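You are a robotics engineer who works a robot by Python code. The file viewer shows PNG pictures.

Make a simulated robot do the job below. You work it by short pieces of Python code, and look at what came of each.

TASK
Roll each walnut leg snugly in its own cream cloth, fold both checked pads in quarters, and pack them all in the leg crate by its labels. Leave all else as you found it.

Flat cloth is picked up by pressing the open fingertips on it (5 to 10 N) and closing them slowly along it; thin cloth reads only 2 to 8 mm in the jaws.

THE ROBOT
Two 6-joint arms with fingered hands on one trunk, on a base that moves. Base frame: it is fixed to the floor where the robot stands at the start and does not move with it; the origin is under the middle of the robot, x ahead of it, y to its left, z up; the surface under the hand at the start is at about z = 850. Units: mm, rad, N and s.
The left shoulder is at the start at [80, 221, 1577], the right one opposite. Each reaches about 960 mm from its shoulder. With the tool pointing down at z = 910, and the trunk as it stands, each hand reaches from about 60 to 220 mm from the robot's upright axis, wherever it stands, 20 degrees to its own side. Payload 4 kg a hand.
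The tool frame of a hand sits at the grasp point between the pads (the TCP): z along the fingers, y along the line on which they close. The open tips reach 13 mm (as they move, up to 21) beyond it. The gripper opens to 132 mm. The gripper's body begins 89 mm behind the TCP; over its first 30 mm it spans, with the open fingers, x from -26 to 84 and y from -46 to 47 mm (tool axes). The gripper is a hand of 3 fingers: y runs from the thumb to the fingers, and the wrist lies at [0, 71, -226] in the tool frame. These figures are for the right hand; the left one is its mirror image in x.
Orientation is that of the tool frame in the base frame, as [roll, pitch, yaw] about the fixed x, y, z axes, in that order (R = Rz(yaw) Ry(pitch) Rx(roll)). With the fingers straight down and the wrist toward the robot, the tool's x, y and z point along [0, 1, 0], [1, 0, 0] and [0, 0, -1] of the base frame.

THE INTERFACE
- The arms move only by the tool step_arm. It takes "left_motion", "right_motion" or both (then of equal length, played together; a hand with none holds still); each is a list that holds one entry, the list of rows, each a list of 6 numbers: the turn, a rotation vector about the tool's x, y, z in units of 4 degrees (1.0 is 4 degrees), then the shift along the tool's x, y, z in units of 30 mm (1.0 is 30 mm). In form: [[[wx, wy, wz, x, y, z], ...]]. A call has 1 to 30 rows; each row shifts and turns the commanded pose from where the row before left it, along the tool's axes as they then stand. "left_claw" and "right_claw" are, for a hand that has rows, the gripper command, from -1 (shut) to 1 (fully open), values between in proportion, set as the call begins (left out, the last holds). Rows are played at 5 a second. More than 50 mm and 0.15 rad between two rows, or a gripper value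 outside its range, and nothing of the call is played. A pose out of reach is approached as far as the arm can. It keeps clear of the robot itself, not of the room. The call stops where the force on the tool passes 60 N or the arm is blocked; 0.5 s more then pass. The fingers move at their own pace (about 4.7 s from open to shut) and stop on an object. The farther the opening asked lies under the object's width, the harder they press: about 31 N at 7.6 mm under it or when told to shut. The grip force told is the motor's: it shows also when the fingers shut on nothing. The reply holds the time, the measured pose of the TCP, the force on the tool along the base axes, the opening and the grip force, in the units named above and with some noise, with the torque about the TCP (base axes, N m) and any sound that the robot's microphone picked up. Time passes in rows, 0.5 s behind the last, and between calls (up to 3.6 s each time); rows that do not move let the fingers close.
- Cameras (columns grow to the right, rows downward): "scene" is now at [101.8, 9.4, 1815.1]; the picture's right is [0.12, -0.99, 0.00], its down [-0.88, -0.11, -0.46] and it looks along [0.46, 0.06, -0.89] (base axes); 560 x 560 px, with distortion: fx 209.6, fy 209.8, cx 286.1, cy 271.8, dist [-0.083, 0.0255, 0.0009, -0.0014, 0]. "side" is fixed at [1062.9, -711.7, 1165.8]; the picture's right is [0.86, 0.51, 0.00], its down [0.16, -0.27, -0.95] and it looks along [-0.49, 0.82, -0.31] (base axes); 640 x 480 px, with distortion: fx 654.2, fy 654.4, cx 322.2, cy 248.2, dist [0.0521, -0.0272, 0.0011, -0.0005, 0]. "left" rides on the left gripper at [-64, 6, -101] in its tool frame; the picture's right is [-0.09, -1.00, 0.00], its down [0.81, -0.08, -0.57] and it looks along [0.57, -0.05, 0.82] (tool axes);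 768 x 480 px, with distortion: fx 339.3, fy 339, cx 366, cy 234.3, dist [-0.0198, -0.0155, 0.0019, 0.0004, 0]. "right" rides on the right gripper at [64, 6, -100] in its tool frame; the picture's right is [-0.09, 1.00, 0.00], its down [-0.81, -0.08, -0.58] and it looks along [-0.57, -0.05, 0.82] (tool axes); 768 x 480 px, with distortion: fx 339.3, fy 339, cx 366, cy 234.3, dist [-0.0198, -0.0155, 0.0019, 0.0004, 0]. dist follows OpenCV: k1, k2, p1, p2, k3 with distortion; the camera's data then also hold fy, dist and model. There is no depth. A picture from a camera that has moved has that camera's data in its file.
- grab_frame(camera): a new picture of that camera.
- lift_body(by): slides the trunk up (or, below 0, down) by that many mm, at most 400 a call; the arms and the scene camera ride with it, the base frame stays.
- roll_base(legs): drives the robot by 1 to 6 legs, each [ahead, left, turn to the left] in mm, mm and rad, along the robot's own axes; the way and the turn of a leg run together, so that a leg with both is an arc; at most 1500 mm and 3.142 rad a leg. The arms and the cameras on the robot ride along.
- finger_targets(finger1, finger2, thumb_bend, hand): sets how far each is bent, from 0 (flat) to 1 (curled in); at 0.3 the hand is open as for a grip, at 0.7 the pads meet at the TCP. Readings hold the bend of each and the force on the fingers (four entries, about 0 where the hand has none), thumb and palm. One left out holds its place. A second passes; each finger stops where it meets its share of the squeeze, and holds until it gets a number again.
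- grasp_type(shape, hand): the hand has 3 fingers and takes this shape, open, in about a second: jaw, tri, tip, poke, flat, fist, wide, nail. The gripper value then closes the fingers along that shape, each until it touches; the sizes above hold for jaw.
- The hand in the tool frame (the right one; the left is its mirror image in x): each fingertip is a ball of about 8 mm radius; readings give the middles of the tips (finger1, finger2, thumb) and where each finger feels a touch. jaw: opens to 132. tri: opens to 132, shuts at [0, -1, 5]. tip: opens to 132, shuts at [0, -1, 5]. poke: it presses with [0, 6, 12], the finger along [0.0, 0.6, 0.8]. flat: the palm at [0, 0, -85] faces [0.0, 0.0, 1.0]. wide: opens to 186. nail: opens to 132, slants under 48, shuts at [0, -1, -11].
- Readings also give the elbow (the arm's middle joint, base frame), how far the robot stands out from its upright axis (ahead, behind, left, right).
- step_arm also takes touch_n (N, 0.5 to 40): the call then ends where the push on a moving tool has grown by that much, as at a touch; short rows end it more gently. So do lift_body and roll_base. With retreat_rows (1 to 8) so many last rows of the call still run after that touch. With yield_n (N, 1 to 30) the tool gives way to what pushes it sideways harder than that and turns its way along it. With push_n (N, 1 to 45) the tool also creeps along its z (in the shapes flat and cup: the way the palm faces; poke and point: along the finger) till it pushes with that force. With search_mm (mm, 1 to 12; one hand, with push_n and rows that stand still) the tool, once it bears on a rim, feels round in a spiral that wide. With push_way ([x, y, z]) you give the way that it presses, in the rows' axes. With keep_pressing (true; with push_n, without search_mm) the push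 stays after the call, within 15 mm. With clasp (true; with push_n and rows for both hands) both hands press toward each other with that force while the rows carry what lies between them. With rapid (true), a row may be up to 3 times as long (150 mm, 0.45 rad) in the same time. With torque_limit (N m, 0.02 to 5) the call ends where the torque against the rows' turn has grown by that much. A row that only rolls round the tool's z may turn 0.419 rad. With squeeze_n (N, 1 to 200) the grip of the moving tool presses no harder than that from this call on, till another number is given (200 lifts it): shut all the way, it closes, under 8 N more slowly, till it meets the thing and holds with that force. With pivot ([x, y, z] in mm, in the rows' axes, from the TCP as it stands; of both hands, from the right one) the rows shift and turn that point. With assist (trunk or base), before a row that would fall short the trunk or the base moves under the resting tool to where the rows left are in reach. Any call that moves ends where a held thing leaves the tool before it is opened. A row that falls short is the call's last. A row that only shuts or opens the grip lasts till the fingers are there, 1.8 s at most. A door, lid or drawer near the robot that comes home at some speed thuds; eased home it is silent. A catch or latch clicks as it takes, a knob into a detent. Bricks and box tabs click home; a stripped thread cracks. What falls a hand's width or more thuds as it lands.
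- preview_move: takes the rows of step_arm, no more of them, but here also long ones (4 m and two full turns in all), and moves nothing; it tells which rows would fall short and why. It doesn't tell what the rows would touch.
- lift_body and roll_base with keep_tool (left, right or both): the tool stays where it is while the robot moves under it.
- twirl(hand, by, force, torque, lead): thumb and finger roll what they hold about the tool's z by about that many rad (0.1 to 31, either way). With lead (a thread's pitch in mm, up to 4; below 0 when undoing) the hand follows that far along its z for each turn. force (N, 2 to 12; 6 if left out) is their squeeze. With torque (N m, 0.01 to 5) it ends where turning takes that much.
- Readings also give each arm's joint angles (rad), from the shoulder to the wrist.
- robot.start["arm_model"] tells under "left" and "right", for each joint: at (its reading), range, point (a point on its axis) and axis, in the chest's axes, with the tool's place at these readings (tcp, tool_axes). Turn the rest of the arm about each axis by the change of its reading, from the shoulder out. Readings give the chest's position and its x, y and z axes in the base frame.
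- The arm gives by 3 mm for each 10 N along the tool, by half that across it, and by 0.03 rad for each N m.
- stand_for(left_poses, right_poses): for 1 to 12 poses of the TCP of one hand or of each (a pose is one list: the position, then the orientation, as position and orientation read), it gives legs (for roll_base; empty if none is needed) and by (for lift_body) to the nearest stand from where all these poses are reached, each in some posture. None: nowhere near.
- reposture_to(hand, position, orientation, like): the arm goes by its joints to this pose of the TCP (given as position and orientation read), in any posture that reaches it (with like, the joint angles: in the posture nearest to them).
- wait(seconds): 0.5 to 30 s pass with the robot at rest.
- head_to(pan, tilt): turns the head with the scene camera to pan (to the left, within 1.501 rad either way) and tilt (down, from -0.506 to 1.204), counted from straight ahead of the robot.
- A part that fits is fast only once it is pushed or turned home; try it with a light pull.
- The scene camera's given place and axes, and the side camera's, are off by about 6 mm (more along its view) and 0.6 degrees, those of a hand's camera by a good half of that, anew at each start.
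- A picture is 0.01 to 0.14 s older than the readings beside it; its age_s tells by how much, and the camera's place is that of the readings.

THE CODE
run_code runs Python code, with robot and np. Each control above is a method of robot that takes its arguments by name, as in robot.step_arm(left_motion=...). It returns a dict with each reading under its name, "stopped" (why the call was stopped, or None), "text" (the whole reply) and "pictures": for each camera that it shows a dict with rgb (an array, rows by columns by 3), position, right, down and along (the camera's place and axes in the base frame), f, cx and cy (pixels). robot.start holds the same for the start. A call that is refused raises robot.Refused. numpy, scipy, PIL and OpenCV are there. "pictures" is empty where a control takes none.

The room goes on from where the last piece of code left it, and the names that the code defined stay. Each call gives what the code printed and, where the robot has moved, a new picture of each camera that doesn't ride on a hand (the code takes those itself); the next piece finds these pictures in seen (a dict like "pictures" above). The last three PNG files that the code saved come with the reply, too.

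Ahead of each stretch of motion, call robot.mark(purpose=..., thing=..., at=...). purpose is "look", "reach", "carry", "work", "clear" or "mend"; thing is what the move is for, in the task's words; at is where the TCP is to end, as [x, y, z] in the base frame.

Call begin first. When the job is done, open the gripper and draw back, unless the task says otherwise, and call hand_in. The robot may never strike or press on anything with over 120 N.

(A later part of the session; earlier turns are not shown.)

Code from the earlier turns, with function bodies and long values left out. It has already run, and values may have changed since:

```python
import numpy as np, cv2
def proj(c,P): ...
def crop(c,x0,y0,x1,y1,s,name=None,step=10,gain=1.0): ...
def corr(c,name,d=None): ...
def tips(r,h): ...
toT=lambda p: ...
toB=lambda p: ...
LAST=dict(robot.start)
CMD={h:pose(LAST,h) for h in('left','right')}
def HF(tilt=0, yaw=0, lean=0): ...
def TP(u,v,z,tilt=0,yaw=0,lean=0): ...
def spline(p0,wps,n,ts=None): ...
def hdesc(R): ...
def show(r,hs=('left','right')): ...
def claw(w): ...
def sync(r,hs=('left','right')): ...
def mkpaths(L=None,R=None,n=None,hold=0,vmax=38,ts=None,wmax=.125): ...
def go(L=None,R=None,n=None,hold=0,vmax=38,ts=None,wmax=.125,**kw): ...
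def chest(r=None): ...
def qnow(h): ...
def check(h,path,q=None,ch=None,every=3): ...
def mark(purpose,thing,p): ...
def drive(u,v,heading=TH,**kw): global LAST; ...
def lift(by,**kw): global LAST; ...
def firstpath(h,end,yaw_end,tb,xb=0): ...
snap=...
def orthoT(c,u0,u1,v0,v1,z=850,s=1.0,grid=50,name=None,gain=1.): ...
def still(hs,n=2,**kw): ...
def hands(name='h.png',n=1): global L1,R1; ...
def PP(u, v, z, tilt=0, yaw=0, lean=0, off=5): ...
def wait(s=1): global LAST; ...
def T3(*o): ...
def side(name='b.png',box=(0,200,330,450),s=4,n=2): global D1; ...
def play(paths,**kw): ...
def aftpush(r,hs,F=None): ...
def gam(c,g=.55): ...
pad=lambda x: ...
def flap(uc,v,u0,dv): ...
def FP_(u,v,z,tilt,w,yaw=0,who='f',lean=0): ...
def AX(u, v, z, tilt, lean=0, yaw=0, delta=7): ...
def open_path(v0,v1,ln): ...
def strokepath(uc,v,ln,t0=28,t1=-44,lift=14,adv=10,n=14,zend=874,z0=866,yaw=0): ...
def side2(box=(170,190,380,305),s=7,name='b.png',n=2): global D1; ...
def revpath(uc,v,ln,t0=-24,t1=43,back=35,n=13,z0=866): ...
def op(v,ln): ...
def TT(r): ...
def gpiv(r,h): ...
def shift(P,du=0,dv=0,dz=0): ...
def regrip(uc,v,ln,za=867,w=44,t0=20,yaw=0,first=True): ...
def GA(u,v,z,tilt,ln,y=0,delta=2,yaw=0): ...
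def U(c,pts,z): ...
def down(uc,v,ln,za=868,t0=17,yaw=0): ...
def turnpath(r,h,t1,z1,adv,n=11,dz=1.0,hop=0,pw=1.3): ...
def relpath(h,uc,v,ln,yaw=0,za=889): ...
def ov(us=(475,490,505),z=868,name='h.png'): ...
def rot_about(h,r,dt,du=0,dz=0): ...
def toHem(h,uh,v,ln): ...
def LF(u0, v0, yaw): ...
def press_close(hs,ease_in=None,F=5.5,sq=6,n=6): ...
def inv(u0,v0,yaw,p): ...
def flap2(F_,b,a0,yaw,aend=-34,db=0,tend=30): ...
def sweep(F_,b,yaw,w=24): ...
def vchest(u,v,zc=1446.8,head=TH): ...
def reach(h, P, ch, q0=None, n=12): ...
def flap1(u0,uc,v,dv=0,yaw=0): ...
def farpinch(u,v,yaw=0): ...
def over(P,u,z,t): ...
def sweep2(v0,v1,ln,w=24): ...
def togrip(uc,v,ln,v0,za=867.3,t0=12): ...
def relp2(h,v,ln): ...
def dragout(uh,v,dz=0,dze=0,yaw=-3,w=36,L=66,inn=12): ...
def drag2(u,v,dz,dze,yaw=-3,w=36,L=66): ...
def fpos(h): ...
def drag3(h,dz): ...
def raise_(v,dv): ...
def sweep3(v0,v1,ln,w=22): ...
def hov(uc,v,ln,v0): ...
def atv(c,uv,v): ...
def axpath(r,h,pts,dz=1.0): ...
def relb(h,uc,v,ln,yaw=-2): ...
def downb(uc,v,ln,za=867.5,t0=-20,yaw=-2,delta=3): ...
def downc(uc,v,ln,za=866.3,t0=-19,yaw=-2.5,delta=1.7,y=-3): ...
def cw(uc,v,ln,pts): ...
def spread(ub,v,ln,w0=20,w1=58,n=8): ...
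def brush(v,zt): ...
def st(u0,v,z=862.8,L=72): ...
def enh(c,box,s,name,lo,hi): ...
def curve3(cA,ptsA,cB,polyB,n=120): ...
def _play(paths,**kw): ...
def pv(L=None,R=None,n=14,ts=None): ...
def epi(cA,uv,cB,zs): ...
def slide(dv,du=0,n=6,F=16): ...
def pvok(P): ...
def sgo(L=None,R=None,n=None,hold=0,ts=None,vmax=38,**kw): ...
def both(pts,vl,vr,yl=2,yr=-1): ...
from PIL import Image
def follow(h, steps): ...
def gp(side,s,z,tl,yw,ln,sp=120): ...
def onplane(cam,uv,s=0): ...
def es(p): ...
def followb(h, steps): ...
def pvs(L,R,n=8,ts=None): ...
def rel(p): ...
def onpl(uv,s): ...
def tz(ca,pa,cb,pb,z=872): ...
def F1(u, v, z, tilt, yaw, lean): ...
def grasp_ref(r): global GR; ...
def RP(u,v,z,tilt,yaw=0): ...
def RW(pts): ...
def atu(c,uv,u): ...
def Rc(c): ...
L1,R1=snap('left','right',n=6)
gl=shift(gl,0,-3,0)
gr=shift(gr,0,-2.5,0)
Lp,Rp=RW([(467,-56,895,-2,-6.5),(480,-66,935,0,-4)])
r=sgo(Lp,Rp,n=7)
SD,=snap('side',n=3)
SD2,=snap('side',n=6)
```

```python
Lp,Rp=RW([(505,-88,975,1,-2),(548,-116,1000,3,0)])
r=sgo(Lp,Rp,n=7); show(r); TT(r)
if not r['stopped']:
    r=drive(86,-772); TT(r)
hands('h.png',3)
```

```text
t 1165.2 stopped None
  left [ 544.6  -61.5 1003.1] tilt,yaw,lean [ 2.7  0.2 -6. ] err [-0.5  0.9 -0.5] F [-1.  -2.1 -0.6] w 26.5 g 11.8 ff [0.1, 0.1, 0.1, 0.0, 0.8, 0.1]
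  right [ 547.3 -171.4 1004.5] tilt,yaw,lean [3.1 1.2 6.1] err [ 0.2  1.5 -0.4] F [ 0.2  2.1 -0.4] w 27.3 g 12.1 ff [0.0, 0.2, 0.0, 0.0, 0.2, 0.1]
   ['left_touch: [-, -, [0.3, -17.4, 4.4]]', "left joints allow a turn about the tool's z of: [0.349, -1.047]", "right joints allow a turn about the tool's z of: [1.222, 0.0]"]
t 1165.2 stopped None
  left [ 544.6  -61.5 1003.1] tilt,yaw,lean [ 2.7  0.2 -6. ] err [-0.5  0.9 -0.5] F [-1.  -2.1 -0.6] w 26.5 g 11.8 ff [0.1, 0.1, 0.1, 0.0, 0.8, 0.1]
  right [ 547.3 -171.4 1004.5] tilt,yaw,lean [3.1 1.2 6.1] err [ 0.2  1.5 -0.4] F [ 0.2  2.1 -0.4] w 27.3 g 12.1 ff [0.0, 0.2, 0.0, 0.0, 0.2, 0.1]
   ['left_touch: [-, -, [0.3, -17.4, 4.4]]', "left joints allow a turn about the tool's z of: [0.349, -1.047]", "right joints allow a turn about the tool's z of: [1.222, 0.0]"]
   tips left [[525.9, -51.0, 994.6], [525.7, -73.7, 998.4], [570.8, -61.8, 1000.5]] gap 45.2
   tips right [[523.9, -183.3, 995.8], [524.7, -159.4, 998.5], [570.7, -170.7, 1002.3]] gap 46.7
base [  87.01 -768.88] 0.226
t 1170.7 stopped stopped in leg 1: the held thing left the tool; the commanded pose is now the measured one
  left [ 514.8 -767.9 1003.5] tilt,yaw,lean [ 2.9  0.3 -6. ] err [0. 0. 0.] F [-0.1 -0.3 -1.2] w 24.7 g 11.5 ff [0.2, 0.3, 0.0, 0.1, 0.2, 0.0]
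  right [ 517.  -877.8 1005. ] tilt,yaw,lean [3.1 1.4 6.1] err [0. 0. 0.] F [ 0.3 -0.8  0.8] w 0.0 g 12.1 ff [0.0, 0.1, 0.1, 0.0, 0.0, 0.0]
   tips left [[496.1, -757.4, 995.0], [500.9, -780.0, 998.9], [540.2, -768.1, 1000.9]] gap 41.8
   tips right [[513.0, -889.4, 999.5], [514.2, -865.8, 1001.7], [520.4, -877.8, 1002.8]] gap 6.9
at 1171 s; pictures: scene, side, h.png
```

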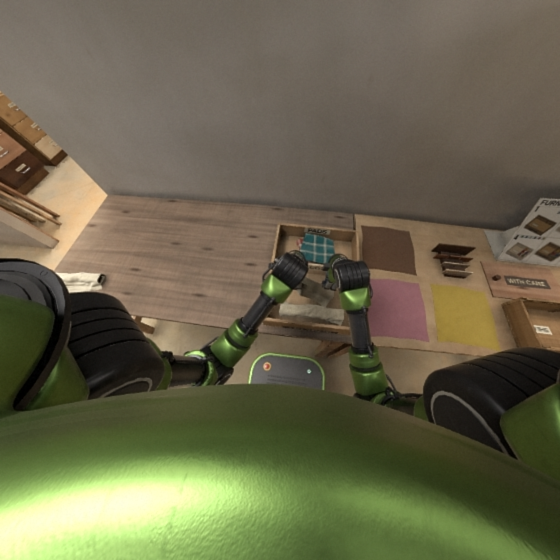

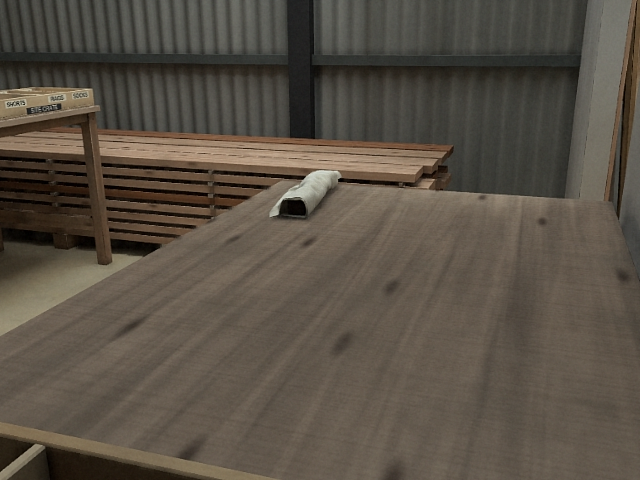

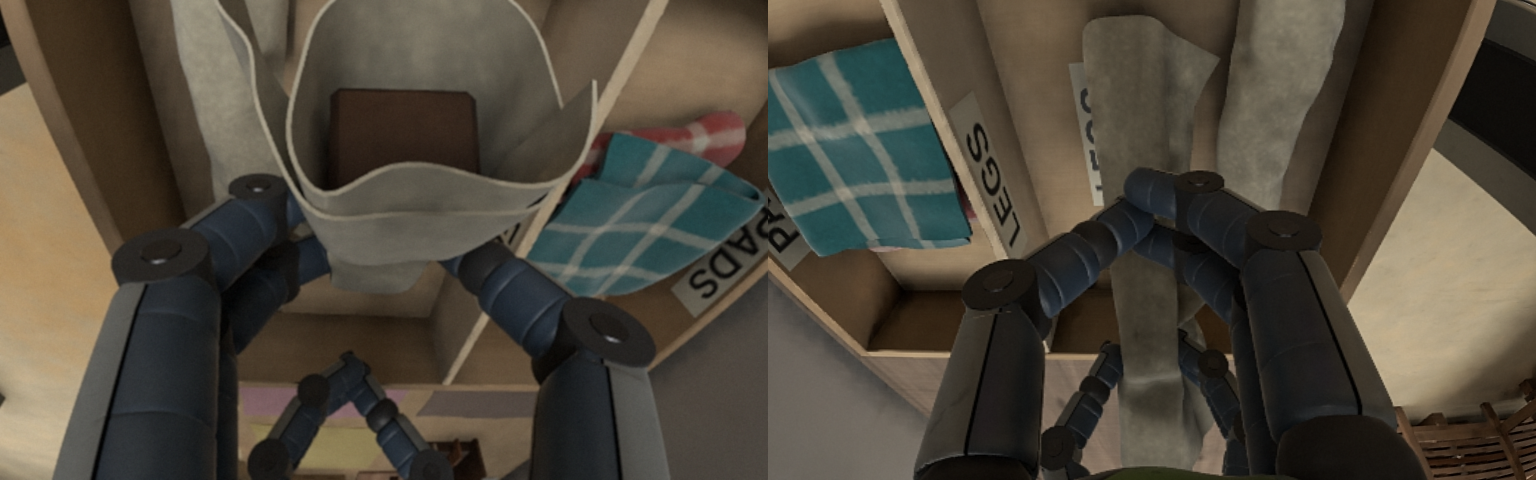

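```python
print([l for l in LAST['text'].split('\n') if 'sound' in l.lower() or 'thud' in l.lower() or 'heard' in l.lower() or 'stopp' in l.lower()])
S1=corr(seen['scene'],'scene')
Image.fromarray(np.hstack([gam(L1,0.6)['rgb'],gam(R1,0.6)['rgb']])).save('a.png')
crop(gam(R1,0.6),280,0,600,480,2.5,'b.png',20)
crop(gam(S1,0.7),260,230,380,340,8,'c.png',10)
for z in (862,880,895): print(z,U(R1,[(318,25),(355,14),(392,22),(450,57)],z))
print(toT(R1['position']),toT(L1['position']))
```

```text
['stopped in leg 1: the held thing left the tool; the commanded pose is now the measured one']
862 [[552.3, -920.8, 862.0], [528.5, -925.1, 862.0], [506.0, -919.2, 862.0], [468.9, -896.7, 862.0]]
880 [[549.0, -923.6, 880.0], [527.0, -927.5, 880.0], [506.1, -922.1, 880.0], [471.8, -901.2, 880.0]]
895 [[546.3, -925.9, 895.0], [525.7, -929.6, 895.0], [506.2, -924.5, 895.0], [474.2, -905.0, 895.0]]
[ 507.57 -958.15 1105.04] [ 501.31 -693.16 1092.02]
at 1171 s; pictures: a.png, b.png, c.png
```

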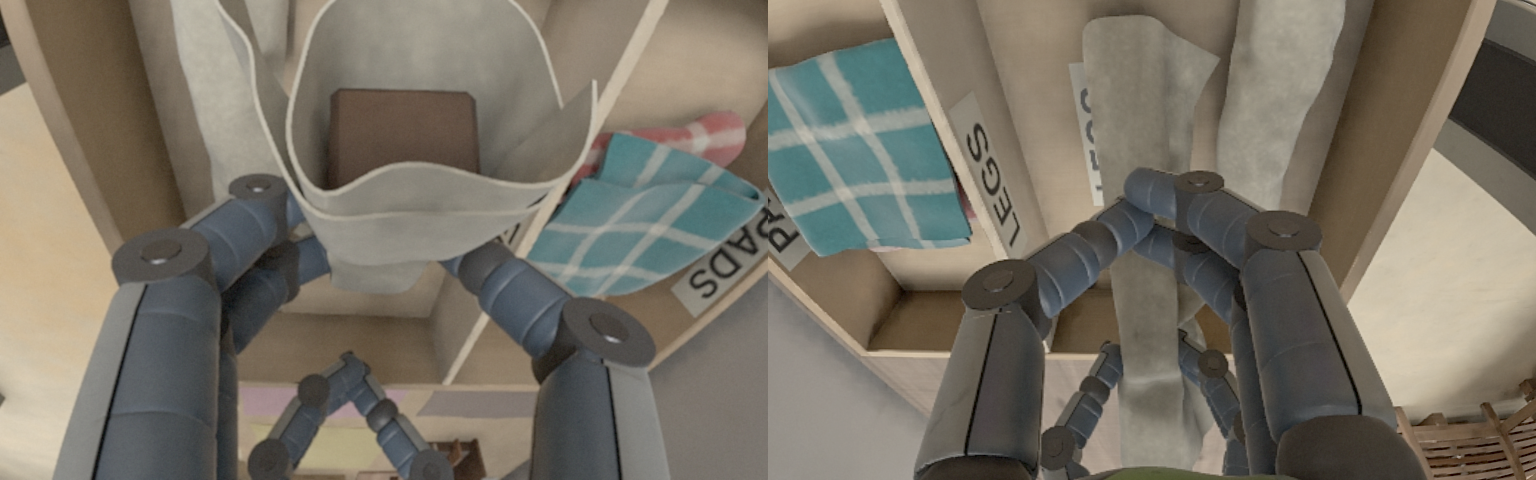

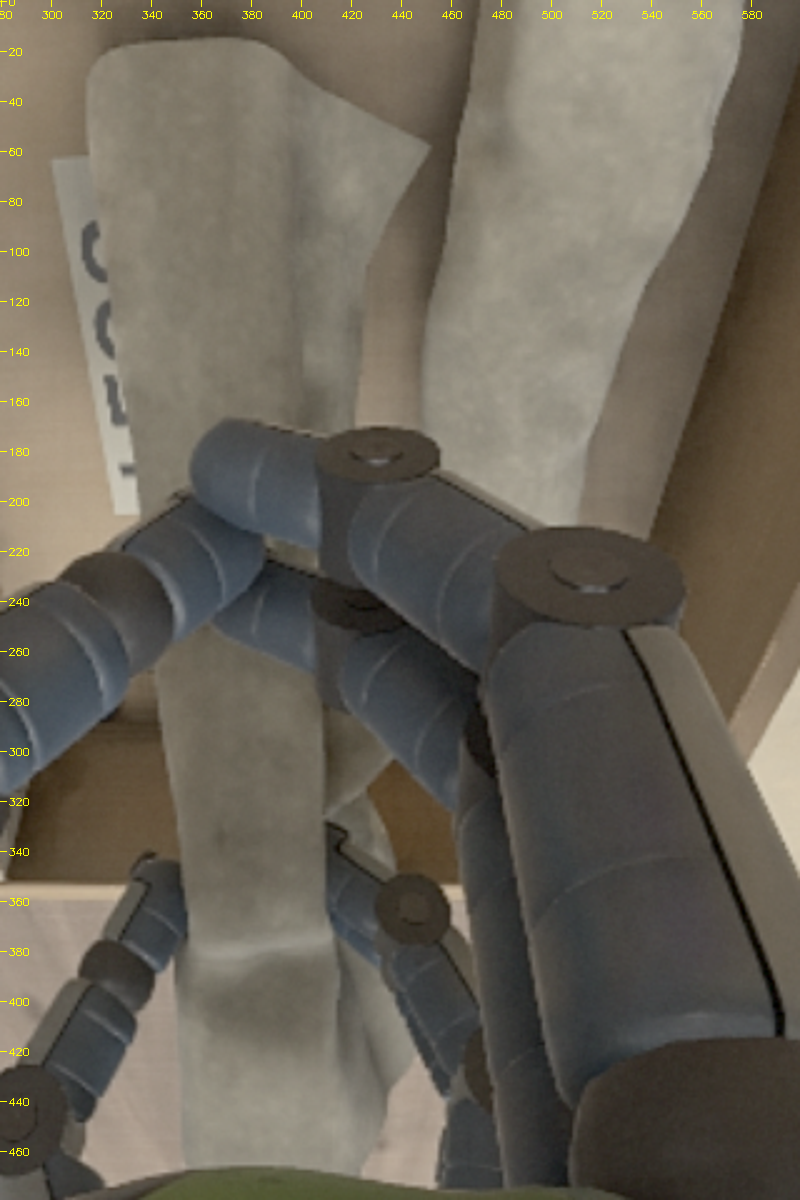

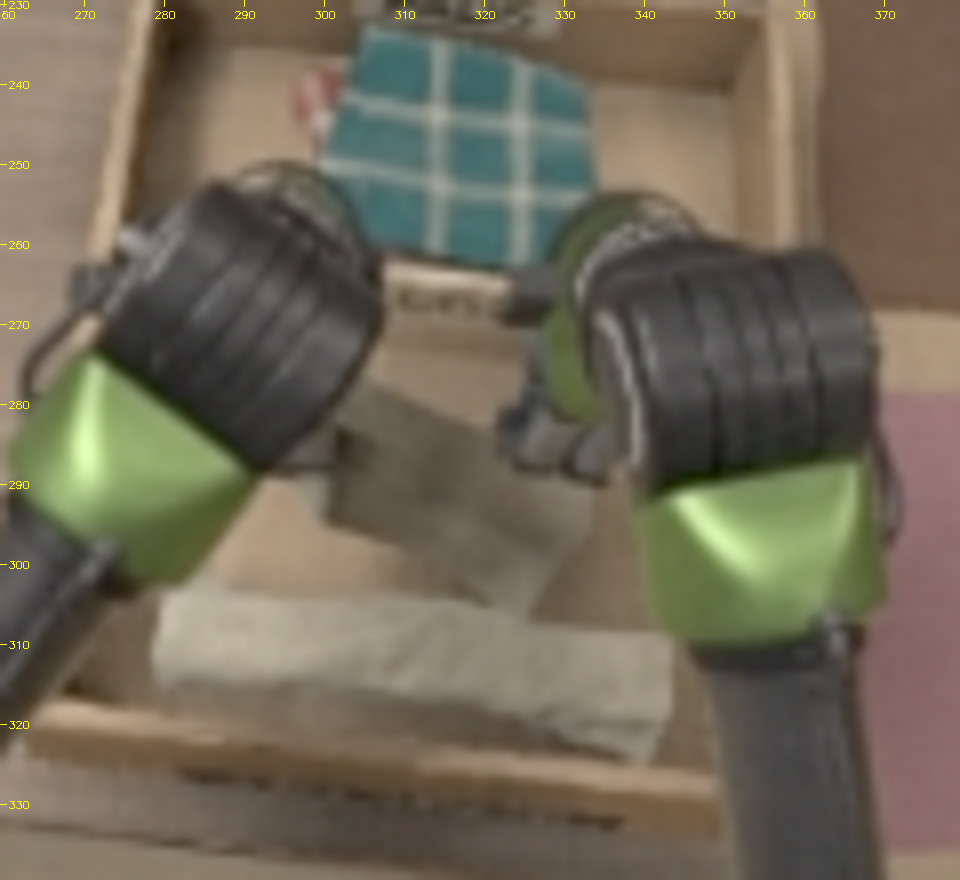

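```python
t_=np.array([toT(x) for x in tips(LAST,'left')]); m0=((t_[0]+t_[1])/2+t_[2])/2; print(m0)
off=CMD['left'][1].T@(toB(m0)-CMD['left'][0]); print(off)
def LM(u,v,z,tilt,yaw,lean):
    R=HF(tilt,yaw,lean); return (toB([u,v,z])-R@off,R)
Lp=[LM(520,-763,970,2,1,-15),LM(522,-758,938,1,1,-21),LM(523,-754,903,0,1,-19)]
Rp=[TP(519,-876,995,2,0,6),TP(522,-872,975,1,0,6),TP(525,-868,950,0,0,6)]
print(pvs(Lp,Rp,10))
mark('mend','rolled walnut leg',Lp[-1])
r=sgo(Lp,Rp,n=11,rw=62); show(r); TT(r)
hands('h.png',3)
```

```text
[ 519.34 -768.4   998.93]
[ 0.08 -4.28  4.82]
every row is in reach
t 1173.4 stopped stopped in row 11 (left hand): the held thing left the tool; the commanded pose is now the measured one
  left [ 518.3 -752.1  907.7] tilt,yaw,lean [ -0.1   1.1 -19.1] err [-0.4  0.4  0.2] F [ 0.3 -0.8 -0.2] w 2.6 g 0.1 ff [0.0, 0.0, 0.0, 0.1, 0.0, 0.0]
  right [ 525.  -867.7  949.8] tilt,yaw,lean [ 0.2 -0.2  5.8] err [ 0.   0.3 -0.2] F [ 0.  -0.3  1.1] w 62.7 g 0.0 ff [0.0, 0.0, 0.1, 0.1, 0.0, 0.0]
   ["left joints allow a turn about the tool's z of: [0.175, -1.571]", "right joints allow a turn about the tool's z of: [1.396, -0.175]"]
t 1173.4 stopped stopped in row 11 (left hand): the held thing left the tool; the commanded pose is now the measured one
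  left [ 518.3 -752.1  907.7] tilt,yaw,lean [ -0.1   1.1 -19.1] err [0. 0. 0.] F [ 0.3 -0.8 -0.2] w 2.6 g 0.1 ff [0.0, 0.0, 0.0, 0.1, 0.0, 0.0]
  right [ 525.  -867.7  949.8] tilt,yaw,lean [ 0.2 -0.2  5.8] err [0. 0. 0.] F [ 0.  -0.3  1.1] w 62.7 g 0.0 ff [0.0, 0.0, 0.1, 0.1, 0.0, 0.0]
   ["left joints allow a turn about the tool's z of: [0.175, -1.571]", "right joints allow a turn about the tool's z of: [1.396, -0.175]"]
   tips left [[512.6, -743.1, 899.3], [512.1, -766.0, 905.8], [531.8, -752.3, 903.3]] gap 19.5
   tips right [[485.3, -879.4, 943.9], [486.4, -855.8, 945.2], [565.7, -867.3, 945.9]] gap 79.9
at 1174 s; pictures: scene, side, h.png
```

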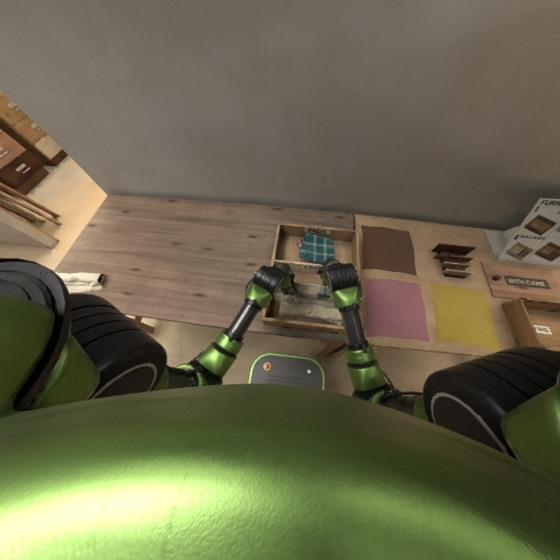

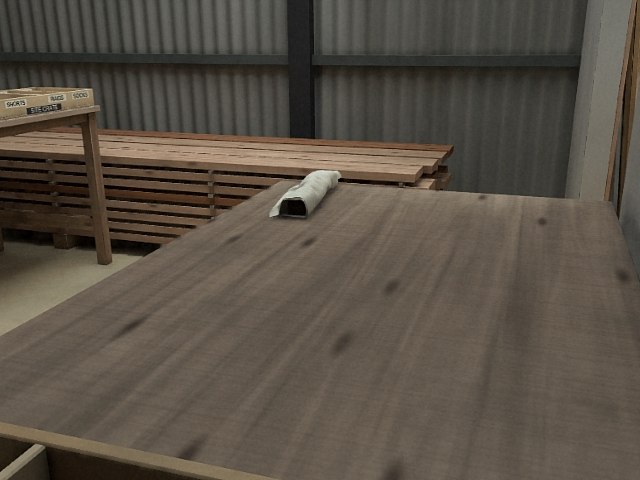

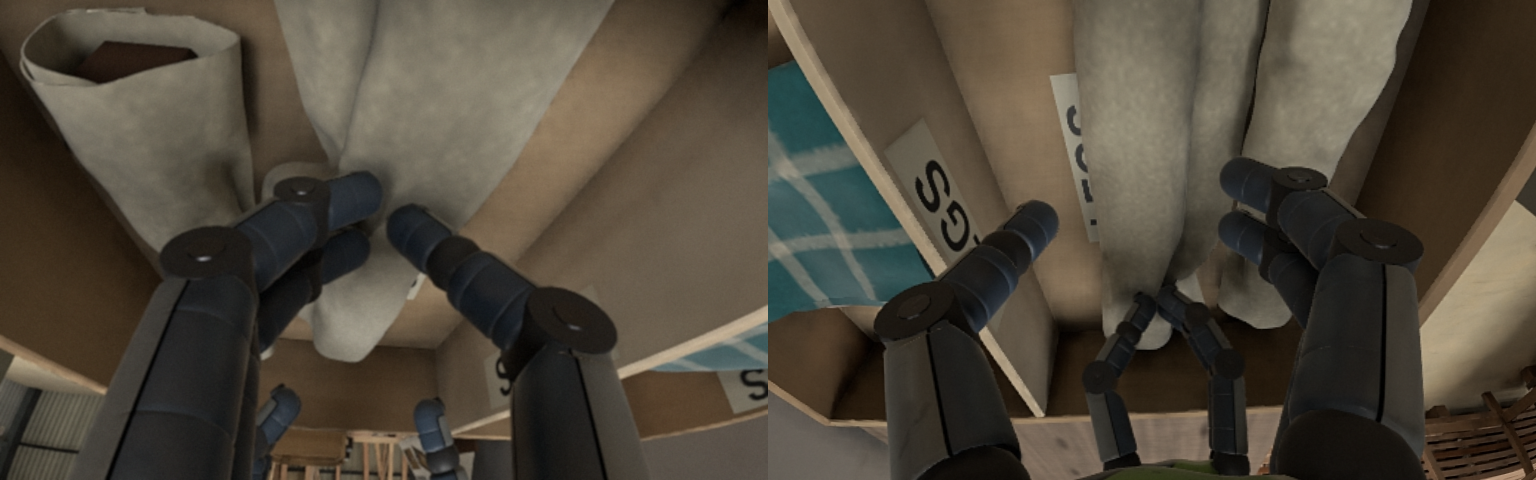

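```python
L1,R1=snap('left','right',n=6); S1,=snap('scene',n=6)
a=orthoT(L1,400,600,-1000,-660,z=880,s=3,grid=20,gain=1.6); b=orthoT(R1,400,600,-1000,-660,z=880,s=3,grid=20,gain=1.6)
Image.fromarray(np.vstack([a,b])).save('a.png')
crop(gam(S1,0.7),260,250,380,340,8,'c.png',10);
print(toT(R1['position']),toT(L1['position']))
```

```text
[ 519.06 -947.44 1051.05] [ 508.32 -659.18  977.15]
at 1174 s; pictures: a.png, c.png
```

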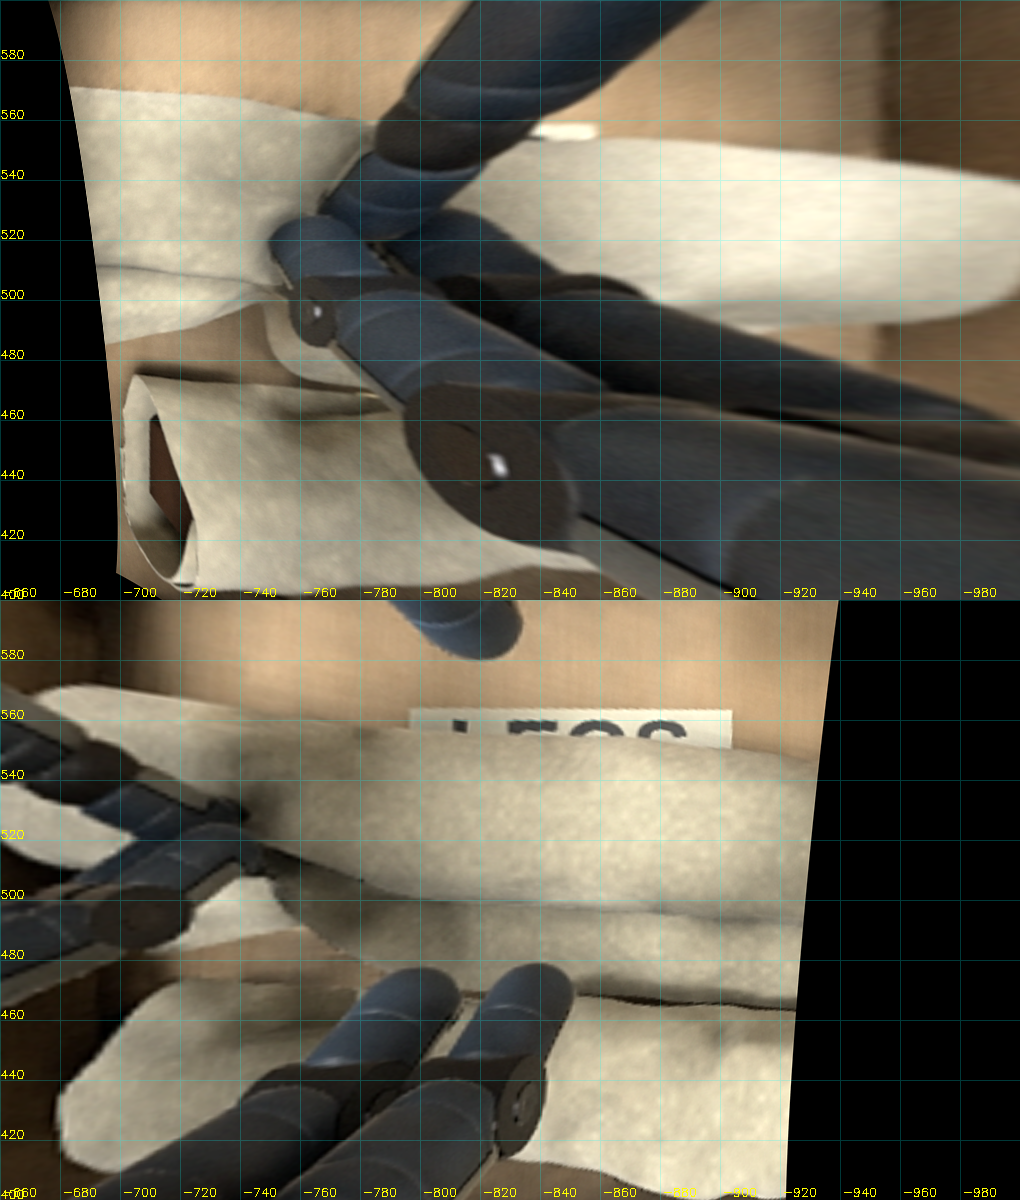

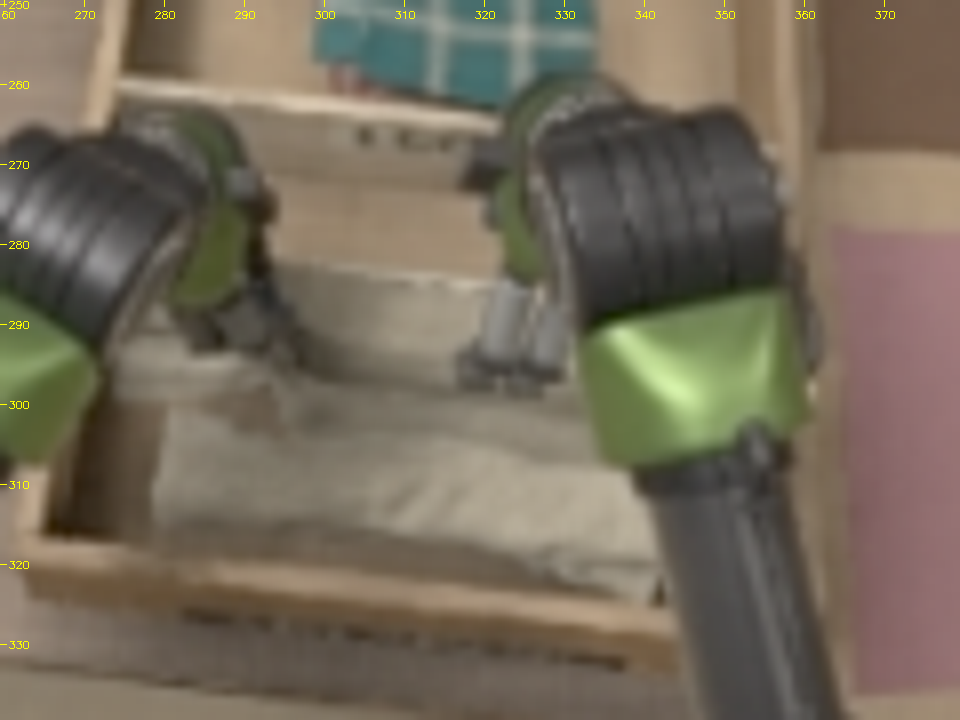

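```python
gl=GA(534,-753,874.3,0,-6,delta=0,yaw=-4); gr=GA(525,-863,874.8,0,6,delta=0,yaw=-4)
Lp=[PP(524,-752,912,0,-1,-15),shift(gl,0,0,33)]; Rp=[shift(gr,0,-3,55),shift(gr,0,0,33)]
print(pvs(Lp+[gl],Rp+[gr],14))
mark('mend','rolled walnut leg',gr)
r=sgo(Lp,Rp,n=10,ts=[0,4,10],lw=63,rw=62); show(r); TT(r)
hands('h.png',4)
a=orthoT(L1,440,600,-1000,-660,z=880,s=3,grid=20,gain=1.6); b=orthoT(R1,440,600,-1000,-660,z=880,s=3,grid=20,gain=1.6)
Image.fromarray(np.vstack([a,b])).save('a.png')
```

```text
every row is in reach
t 1177.2 stopped None
  left [ 534.4 -752.2  912.1] tilt,yaw,lean [-0.1 -4.1 -6.1] err [ 0.3  0.3 -0.2] F [ 0.6 -0.1  0.2] w 62.9 g 0.1 ff [0.0, 0.0, 0.1, 0.1, 0.0, 0.0]
  right [ 525.2 -863.3  912.8] tilt,yaw,lean [-0.1 -4.   5.8] err [0.2 0.2 0. ] F [ 0.1 -0.1  0.7] w 62.7 g 0.0 ff [0.0, 0.0, 0.0, 0.1, 0.0, 0.0]
   ["left joints allow a turn about the tool's z of: [0.175, -1.396]", "right joints allow a turn about the tool's z of: [1.396, -0.175]"]
t 1177.2 stopped None
  left [ 534.4 -752.2  912.1] tilt,yaw,lean [-0.1 -4.1 -6.1] err [ 0.3  0.3 -0.2] F [ 0.6 -0.1  0.2] w 62.9 g 0.1 ff [0.0, 0.0, 0.1, 0.1, 0.0, 0.0]
  right [ 525.2 -863.3  912.8] tilt,yaw,lean [-0.1 -4.   5.8] err [0.2 0.2 0. ] F [ 0.1 -0.1  0.7] w 62.7 g 0.0 ff [0.0, 0.0, 0.0, 0.1, 0.0, 0.0]
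   ["left joints allow a turn about the tool's z of: [0.175, -1.396]", "right joints allow a turn about the tool's z of: [1.396, -0.175]"]
   tips left [[495.7, -738.0, 905.2], [495.0, -761.5, 908.7], [575.2, -755.6, 908.3]] gap 80.1
   tips right [[484.7, -872.4, 907.1], [487.4, -849.0, 908.4], [565.8, -865.6, 908.7]] gap 79.9
at 1177 s; pictures: scene, side, h.png, a.png
```

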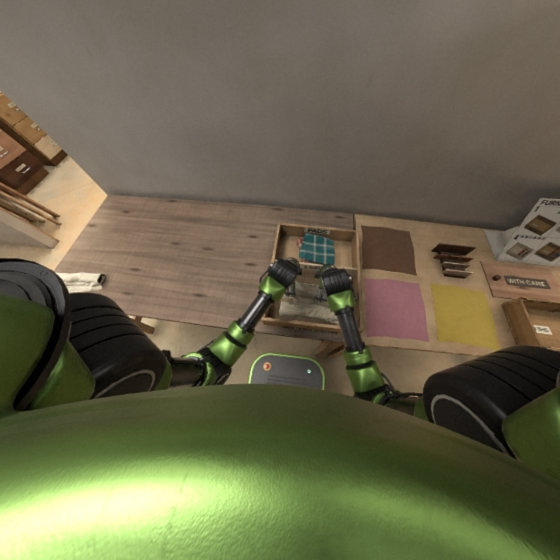

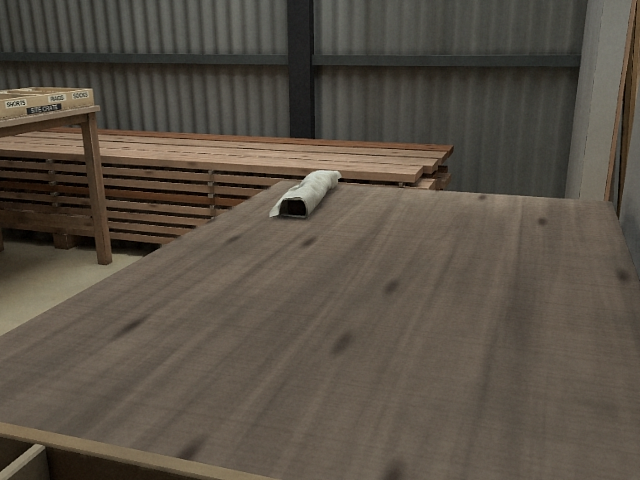

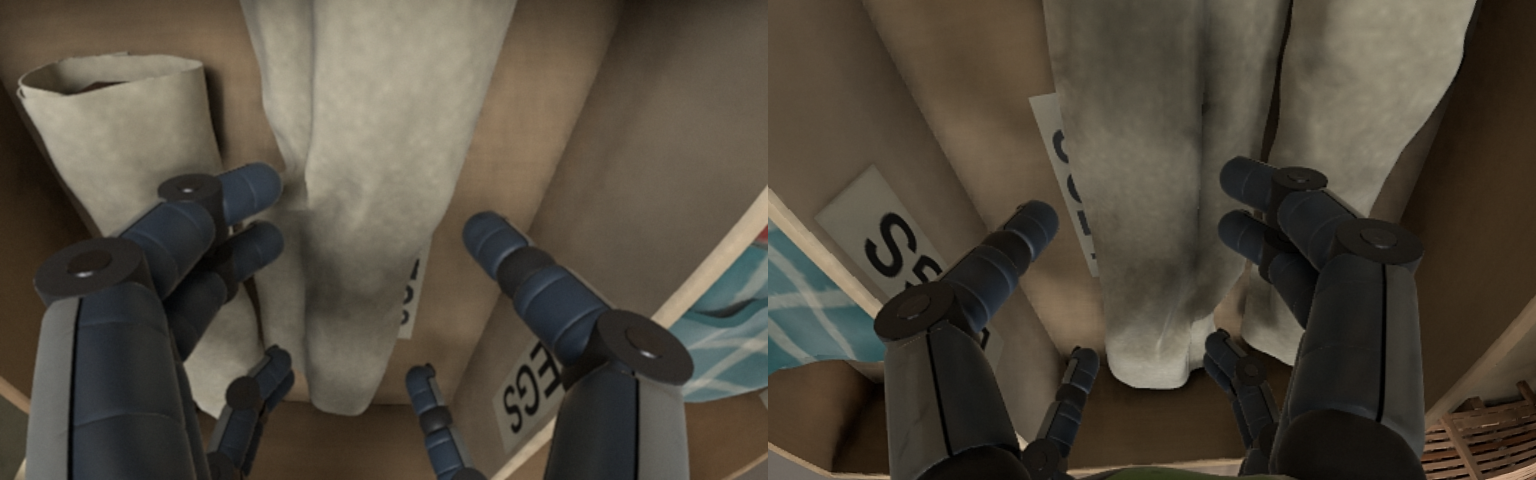

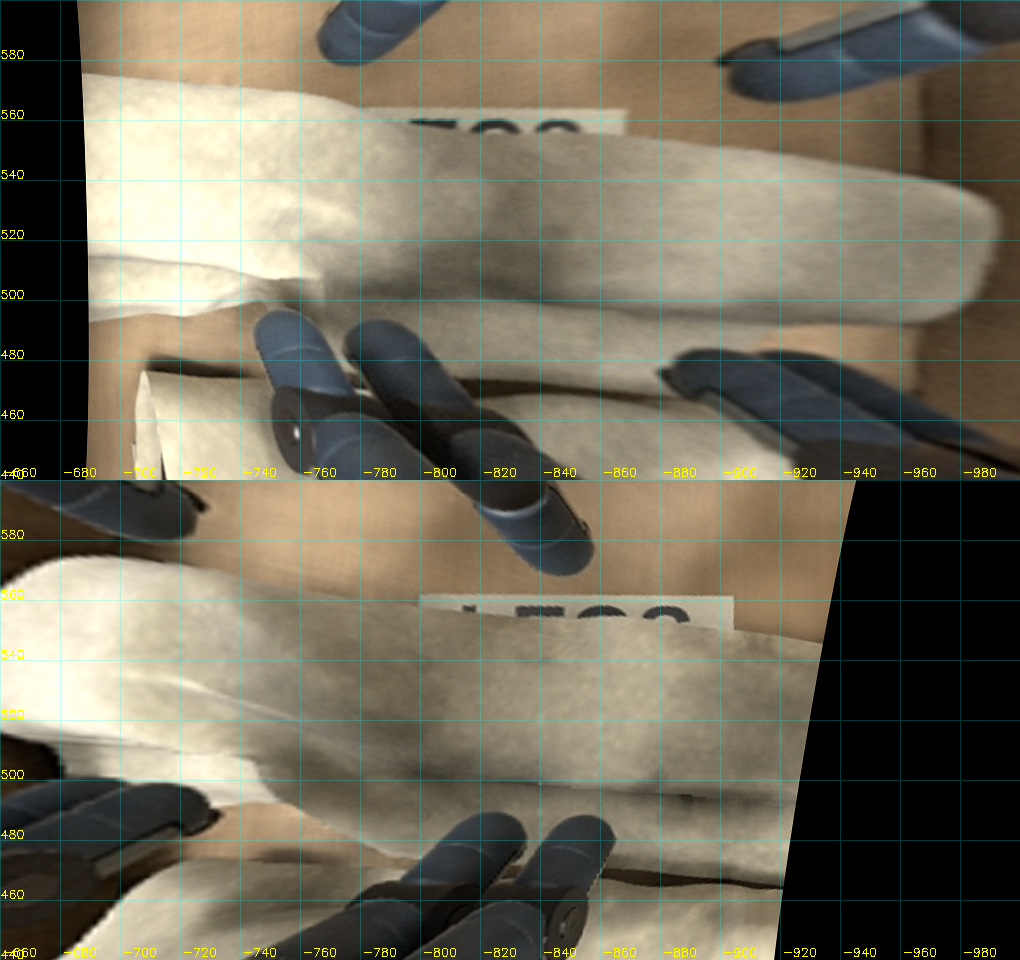

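```python
gl=shift(gl,2,0,0); gr=shift(gr,1,0,0)
r=sgo(gl,gr,n=6,touch_n=8); show(r)
if not r['stopped']:
    r=still(('left','right'),9,lw=0,rw=0,squeeze_n=11); show(r); TT(r)
hands('h.png',3)
```

```text
t 1179.1 stopped None
  left [ 536.2 -752.5  879.9] tilt,yaw,lean [-0.1 -4.1 -6.1] err [ 0.1 -0.   0.6] F [ 0.3 -0.6  0. ] w 62.9 g 0.2 ff [0.0, 0.1, 0.0, 0.0, 0.1, 0.0]
  right [ 525.9 -864.2  879.9] tilt,yaw,lean [-0.1 -4.   5.8] err [-0.1 -0.7  0.1] F [0.5 0.5 1. ] w 62.7 g 0.1 ff [0.1, 0.0, 0.1, 0.1, 0.0, 0.0]
   ["left joints allow a turn about the tool's z of: [0.175, -1.571]", "right joints allow a turn about the tool's z of: [1.571, -0.175]"]
t 1179.1 stopped None
  left [ 536.2 -752.5  879.9] tilt,yaw,lean [-0.1 -4.1 -6.1] err [ 0.1 -0.   0.6] F [ 0.3 -0.6  0. ] w 62.9 g 0.2 ff [0.0, 0.1, 0.0, 0.0, 0.1, 0.0]
  right [ 525.9 -864.2  879.9] tilt,yaw,lean [-0.1 -4.   5.8] err [-0.1 -0.7  0.1] F [0.5 0.5 1. ] w 62.7 g 0.1 ff [0.1, 0.0, 0.1, 0.1, 0.0, 0.0]
   ["left joints allow a turn about the tool's z of: [0.175, -1.571]", "right joints allow a turn about the tool's z of: [1.571, -0.175]"]
t 1182.8 stopped None
  left [ 535.9 -752.1  879.6] tilt,yaw,lean [-0.1 -4.2 -6. ] err [-0.1  0.3  0.3] F [-0.1  1.2  0.2] w 26.3 g 10.9 ff [0.0, 0.0, 0.0, 0.1, 0.7, 0.1]
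  right [ 526.6 -863.7  879.8] tilt,yaw,lean [-0.1 -4.1  5.8] err [ 0.7 -0.1  0. ] F [-0.1 -2.   1.4] w 27.3 g 10.8 ff [0.1, 0.1, 0.1, 0.0, 0.5, 0.1]
   ['left_mean force: [-0.02, 0.29, 0.32]', 'left_touch: [-, -, [-0.4, -15.7, 3.2]]', 'right_mean force: [0.24, -0.85, 1.27]', 'right_touch: [-, -, [0.8, -15.9, 4.0]]', "left joints allow a turn about the tool's z of: [0.175, -1.571]", "right joints allow a turn about the tool's z of: [1.571, -0.175]"]
t 1182.8 stopped None
  left [ 535.9 -752.1  879.6] tilt,yaw,lean [-0.1 -4.2 -6. ] err [-0.1  0.3  0.3] F [-0.1  1.2  0.2] w 26.3 g 10.9 ff [0.0, 0.0, 0.0, 0.1, 0.7, 0.1]
  right [ 526.6 -863.7  879.8] tilt,yaw,lean [-0.1 -4.1  5.8] err [ 0.7 -0.1  0. ] F [-0.1 -2.   1.4] w 27.3 g 10.8 ff [0.1, 0.1, 0.1, 0.0, 0.5, 0.1]
   ['left_mean force: [-0.02, 0.29, 0.32]', 'left_touch: [-, -, [-0.4, -15.7, 3.2]]', 'right_mean force: [0.24, -0.85, 1.27]', 'right_touch: [-, -, [0.8, -15.9, 4.0]]', "left joints allow a turn about the tool's z of: [0.175, -1.571]", "right joints allow a turn about the tool's z of: [1.571, -0.175]"]
   tips left [[514.3, -739.6, 873.0], [512.1, -762.5, 875.0], [559.8, -754.7, 875.1]] gap 46.8
   tips right [[503.9, -872.9, 873.4], [504.2, -849.0, 875.1], [551.1, -864.6, 876.1]] gap 47.2
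at 1183 s; pictures: scene, side, h.png
```

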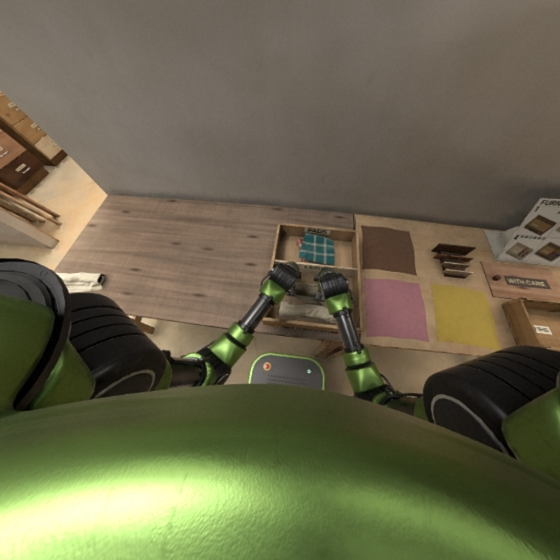

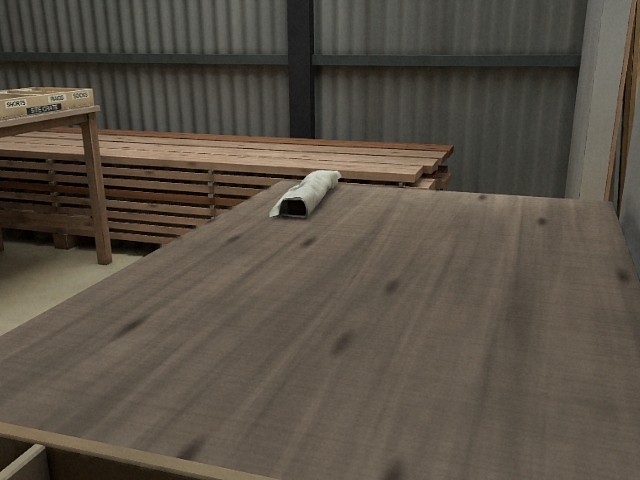

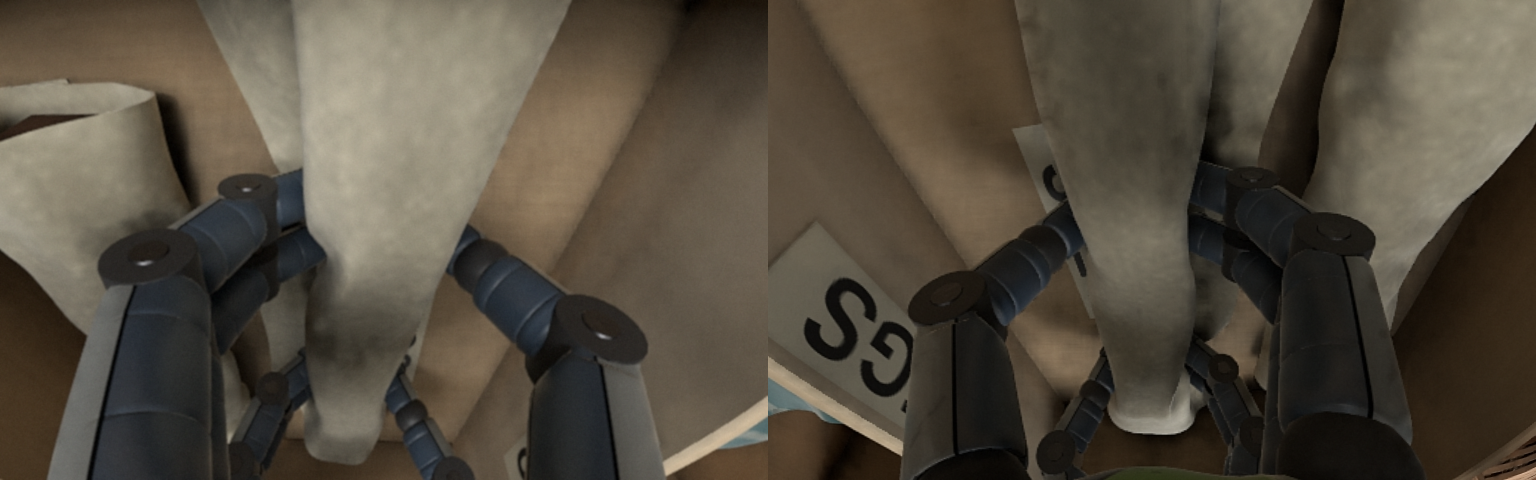

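```python
grasp_ref(r)
Lp,Rp=RW([(537,-812,895,3,-3),(545,-823,914,10,0)])
L2,R2=RW([(526,-825,895,10,0),(509,-825,883,4,0),(497,-825,876.5,-3,0)])
print(pvs(Lp+L2,Rp+R2,16))
mark('carry','rolled walnut leg',R2[-1])
r=sgo(Lp,Rp,n=6); show(r); TT(r)
hands('h.png',2)
```

```text
grasp centre [ 532.  -807.8  874.9] yaw -4.6
every row is in reach
t 1184.6 stopped None
  left [ 543.8 -767.1  918.8] tilt,yaw,lean [10.2 -0.6 -6.2] err [0.1 0.5 0.5] F [-0.7 -0.1 -2. ] w 26.0 g 11.0 ff [0.1, 0.1, 0.0, 0.1, 0.8, 0.0]
  right [ 543.1 -879.1  918. ] tilt,yaw,lean [10.1  1.6  5.6] err [ 0.5 -0.1 -0.6] F [ 0.8 -0.8 -0.4] w 27.0 g 10.7 ff [0.0, 0.1, 0.1, 0.0, 0.6, 0.0]
   ['left_touch: [-, -, [0.3, -14.7, 3.1]]', 'right_touch: [-, -, [0.7, -15.6, 2.6]]', "left joints allow a turn about the tool's z of: [0.349, -1.571]", "right joints allow a turn about the tool's z of: [1.745, 0.0]"]
t 1184.6 stopped None
  left [ 543.8 -767.1  918.8] tilt,yaw,lean [10.2 -0.6 -6.2] err [0.1 0.5 0.5] F [-0.7 -0.1 -2. ] w 26.0 g 11.0 ff [0.1, 0.1, 0.0, 0.1, 0.8, 0.0]
  right [ 543.1 -879.1  918. ] tilt,yaw,lean [10.1  1.6  5.6] err [ 0.5 -0.1 -0.6] F [ 0.8 -0.8 -0.4] w 27.0 g 10.7 ff [0.0, 0.1, 0.1, 0.0, 0.6, 0.0]
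   ['left_touch: [-, -, [0.3, -14.7, 3.1]]', 'right_touch: [-, -, [0.7, -15.6, 2.6]]', "left joints allow a turn about the tool's z of: [0.349, -1.571]", "right joints allow a turn about the tool's z of: [1.745, 0.0]"]
   tips left [[522.8, -756.3, 908.2], [522.1, -779.3, 910.2], [568.0, -767.3, 918.3]] gap 46.5
   tips right [[522.7, -890.1, 907.9], [521.6, -866.4, 909.6], [567.9, -878.1, 918.7]] gap 46.8
at 1185 s; pictures: scene, side, h.png
```

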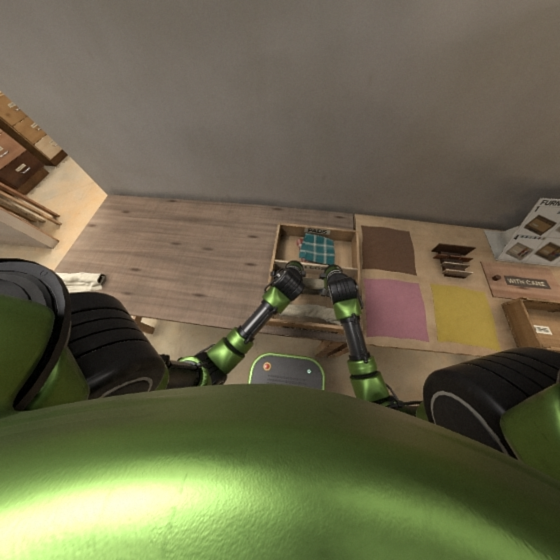

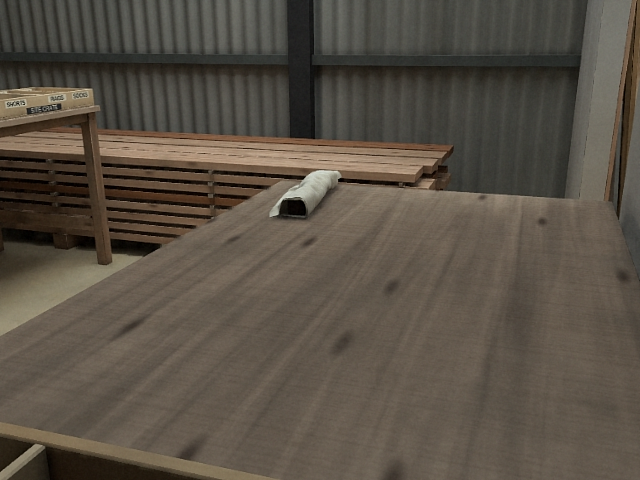

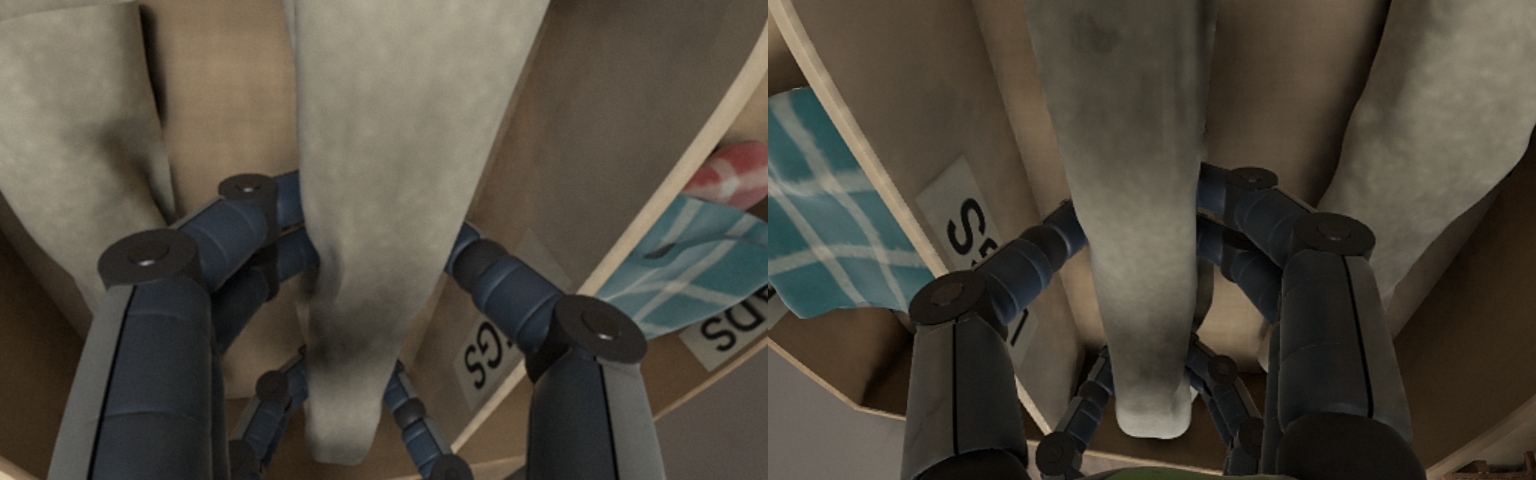

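```python
r=sgo(L2,R2,n=9,touch_n=7); show(r); TT(r)
hands('h.png',2)
```

```text
t 1188.1 stopped None
  left [ 497.1 -769.4  881.4] tilt,yaw,lean [-2.9  0.7 -6.1] err [0.3 0.1 0.5] F [-0.3  0.9 -0.1] w 26.0 g 10.5 ff [0.0, 0.0, 0.0, 0.0, 0.8, 0.0]
  right [ 496.5 -881.3  881.4] tilt,yaw,lean [-2.9  0.3  6. ] err [ 0.8 -0.3 -0.1] F [ 1.5 -1.6  0. ] w 27.0 g 10.6 ff [0.0, 0.0, 0.0, 0.0, 0.7, 0.0]
   ['left_touch: [-, -, [-0.2, -15.7, 3.4]]', 'right_touch: [-, -, [-0.8, -15.5, 2.4]]', "left joints allow a turn about the tool's z of: [0.349, -1.396]", "right joints allow a turn about the tool's z of: [1.571, 0.0]"]
t 1188.1 stopped None
  left [ 497.1 -769.4  881.4] tilt,yaw,lean [-2.9  0.7 -6.1] err [0.3 0.1 0.5] F [-0.3  0.9 -0.1] w 26.0 g 10.5 ff [0.0, 0.0, 0.0, 0.0, 0.8, 0.0]
  right [ 496.5 -881.3  881.4] tilt,yaw,lean [-2.9  0.3  6. ] err [ 0.8 -0.3 -0.1] F [ 1.5 -1.6  0. ] w 27.0 g 10.6 ff [0.0, 0.0, 0.0, 0.0, 0.7, 0.0]
   ['left_touch: [-, -, [-0.2, -15.7, 3.4]]', 'right_touch: [-, -, [-0.8, -15.5, 2.4]]', "left joints allow a turn about the tool's z of: [0.349, -1.396]", "right joints allow a turn about the tool's z of: [1.571, 0.0]"]
   tips left [[474.2, -758.6, 875.8], [473.9, -781.6, 877.9], [520.5, -769.6, 875.4]] gap 46.5
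   tips right [[474.3, -892.4, 876.0], [473.6, -868.6, 878.1], [520.8, -880.3, 876.5]] gap 46.8
at 1188 s; pictures: scene, side, h.png
```

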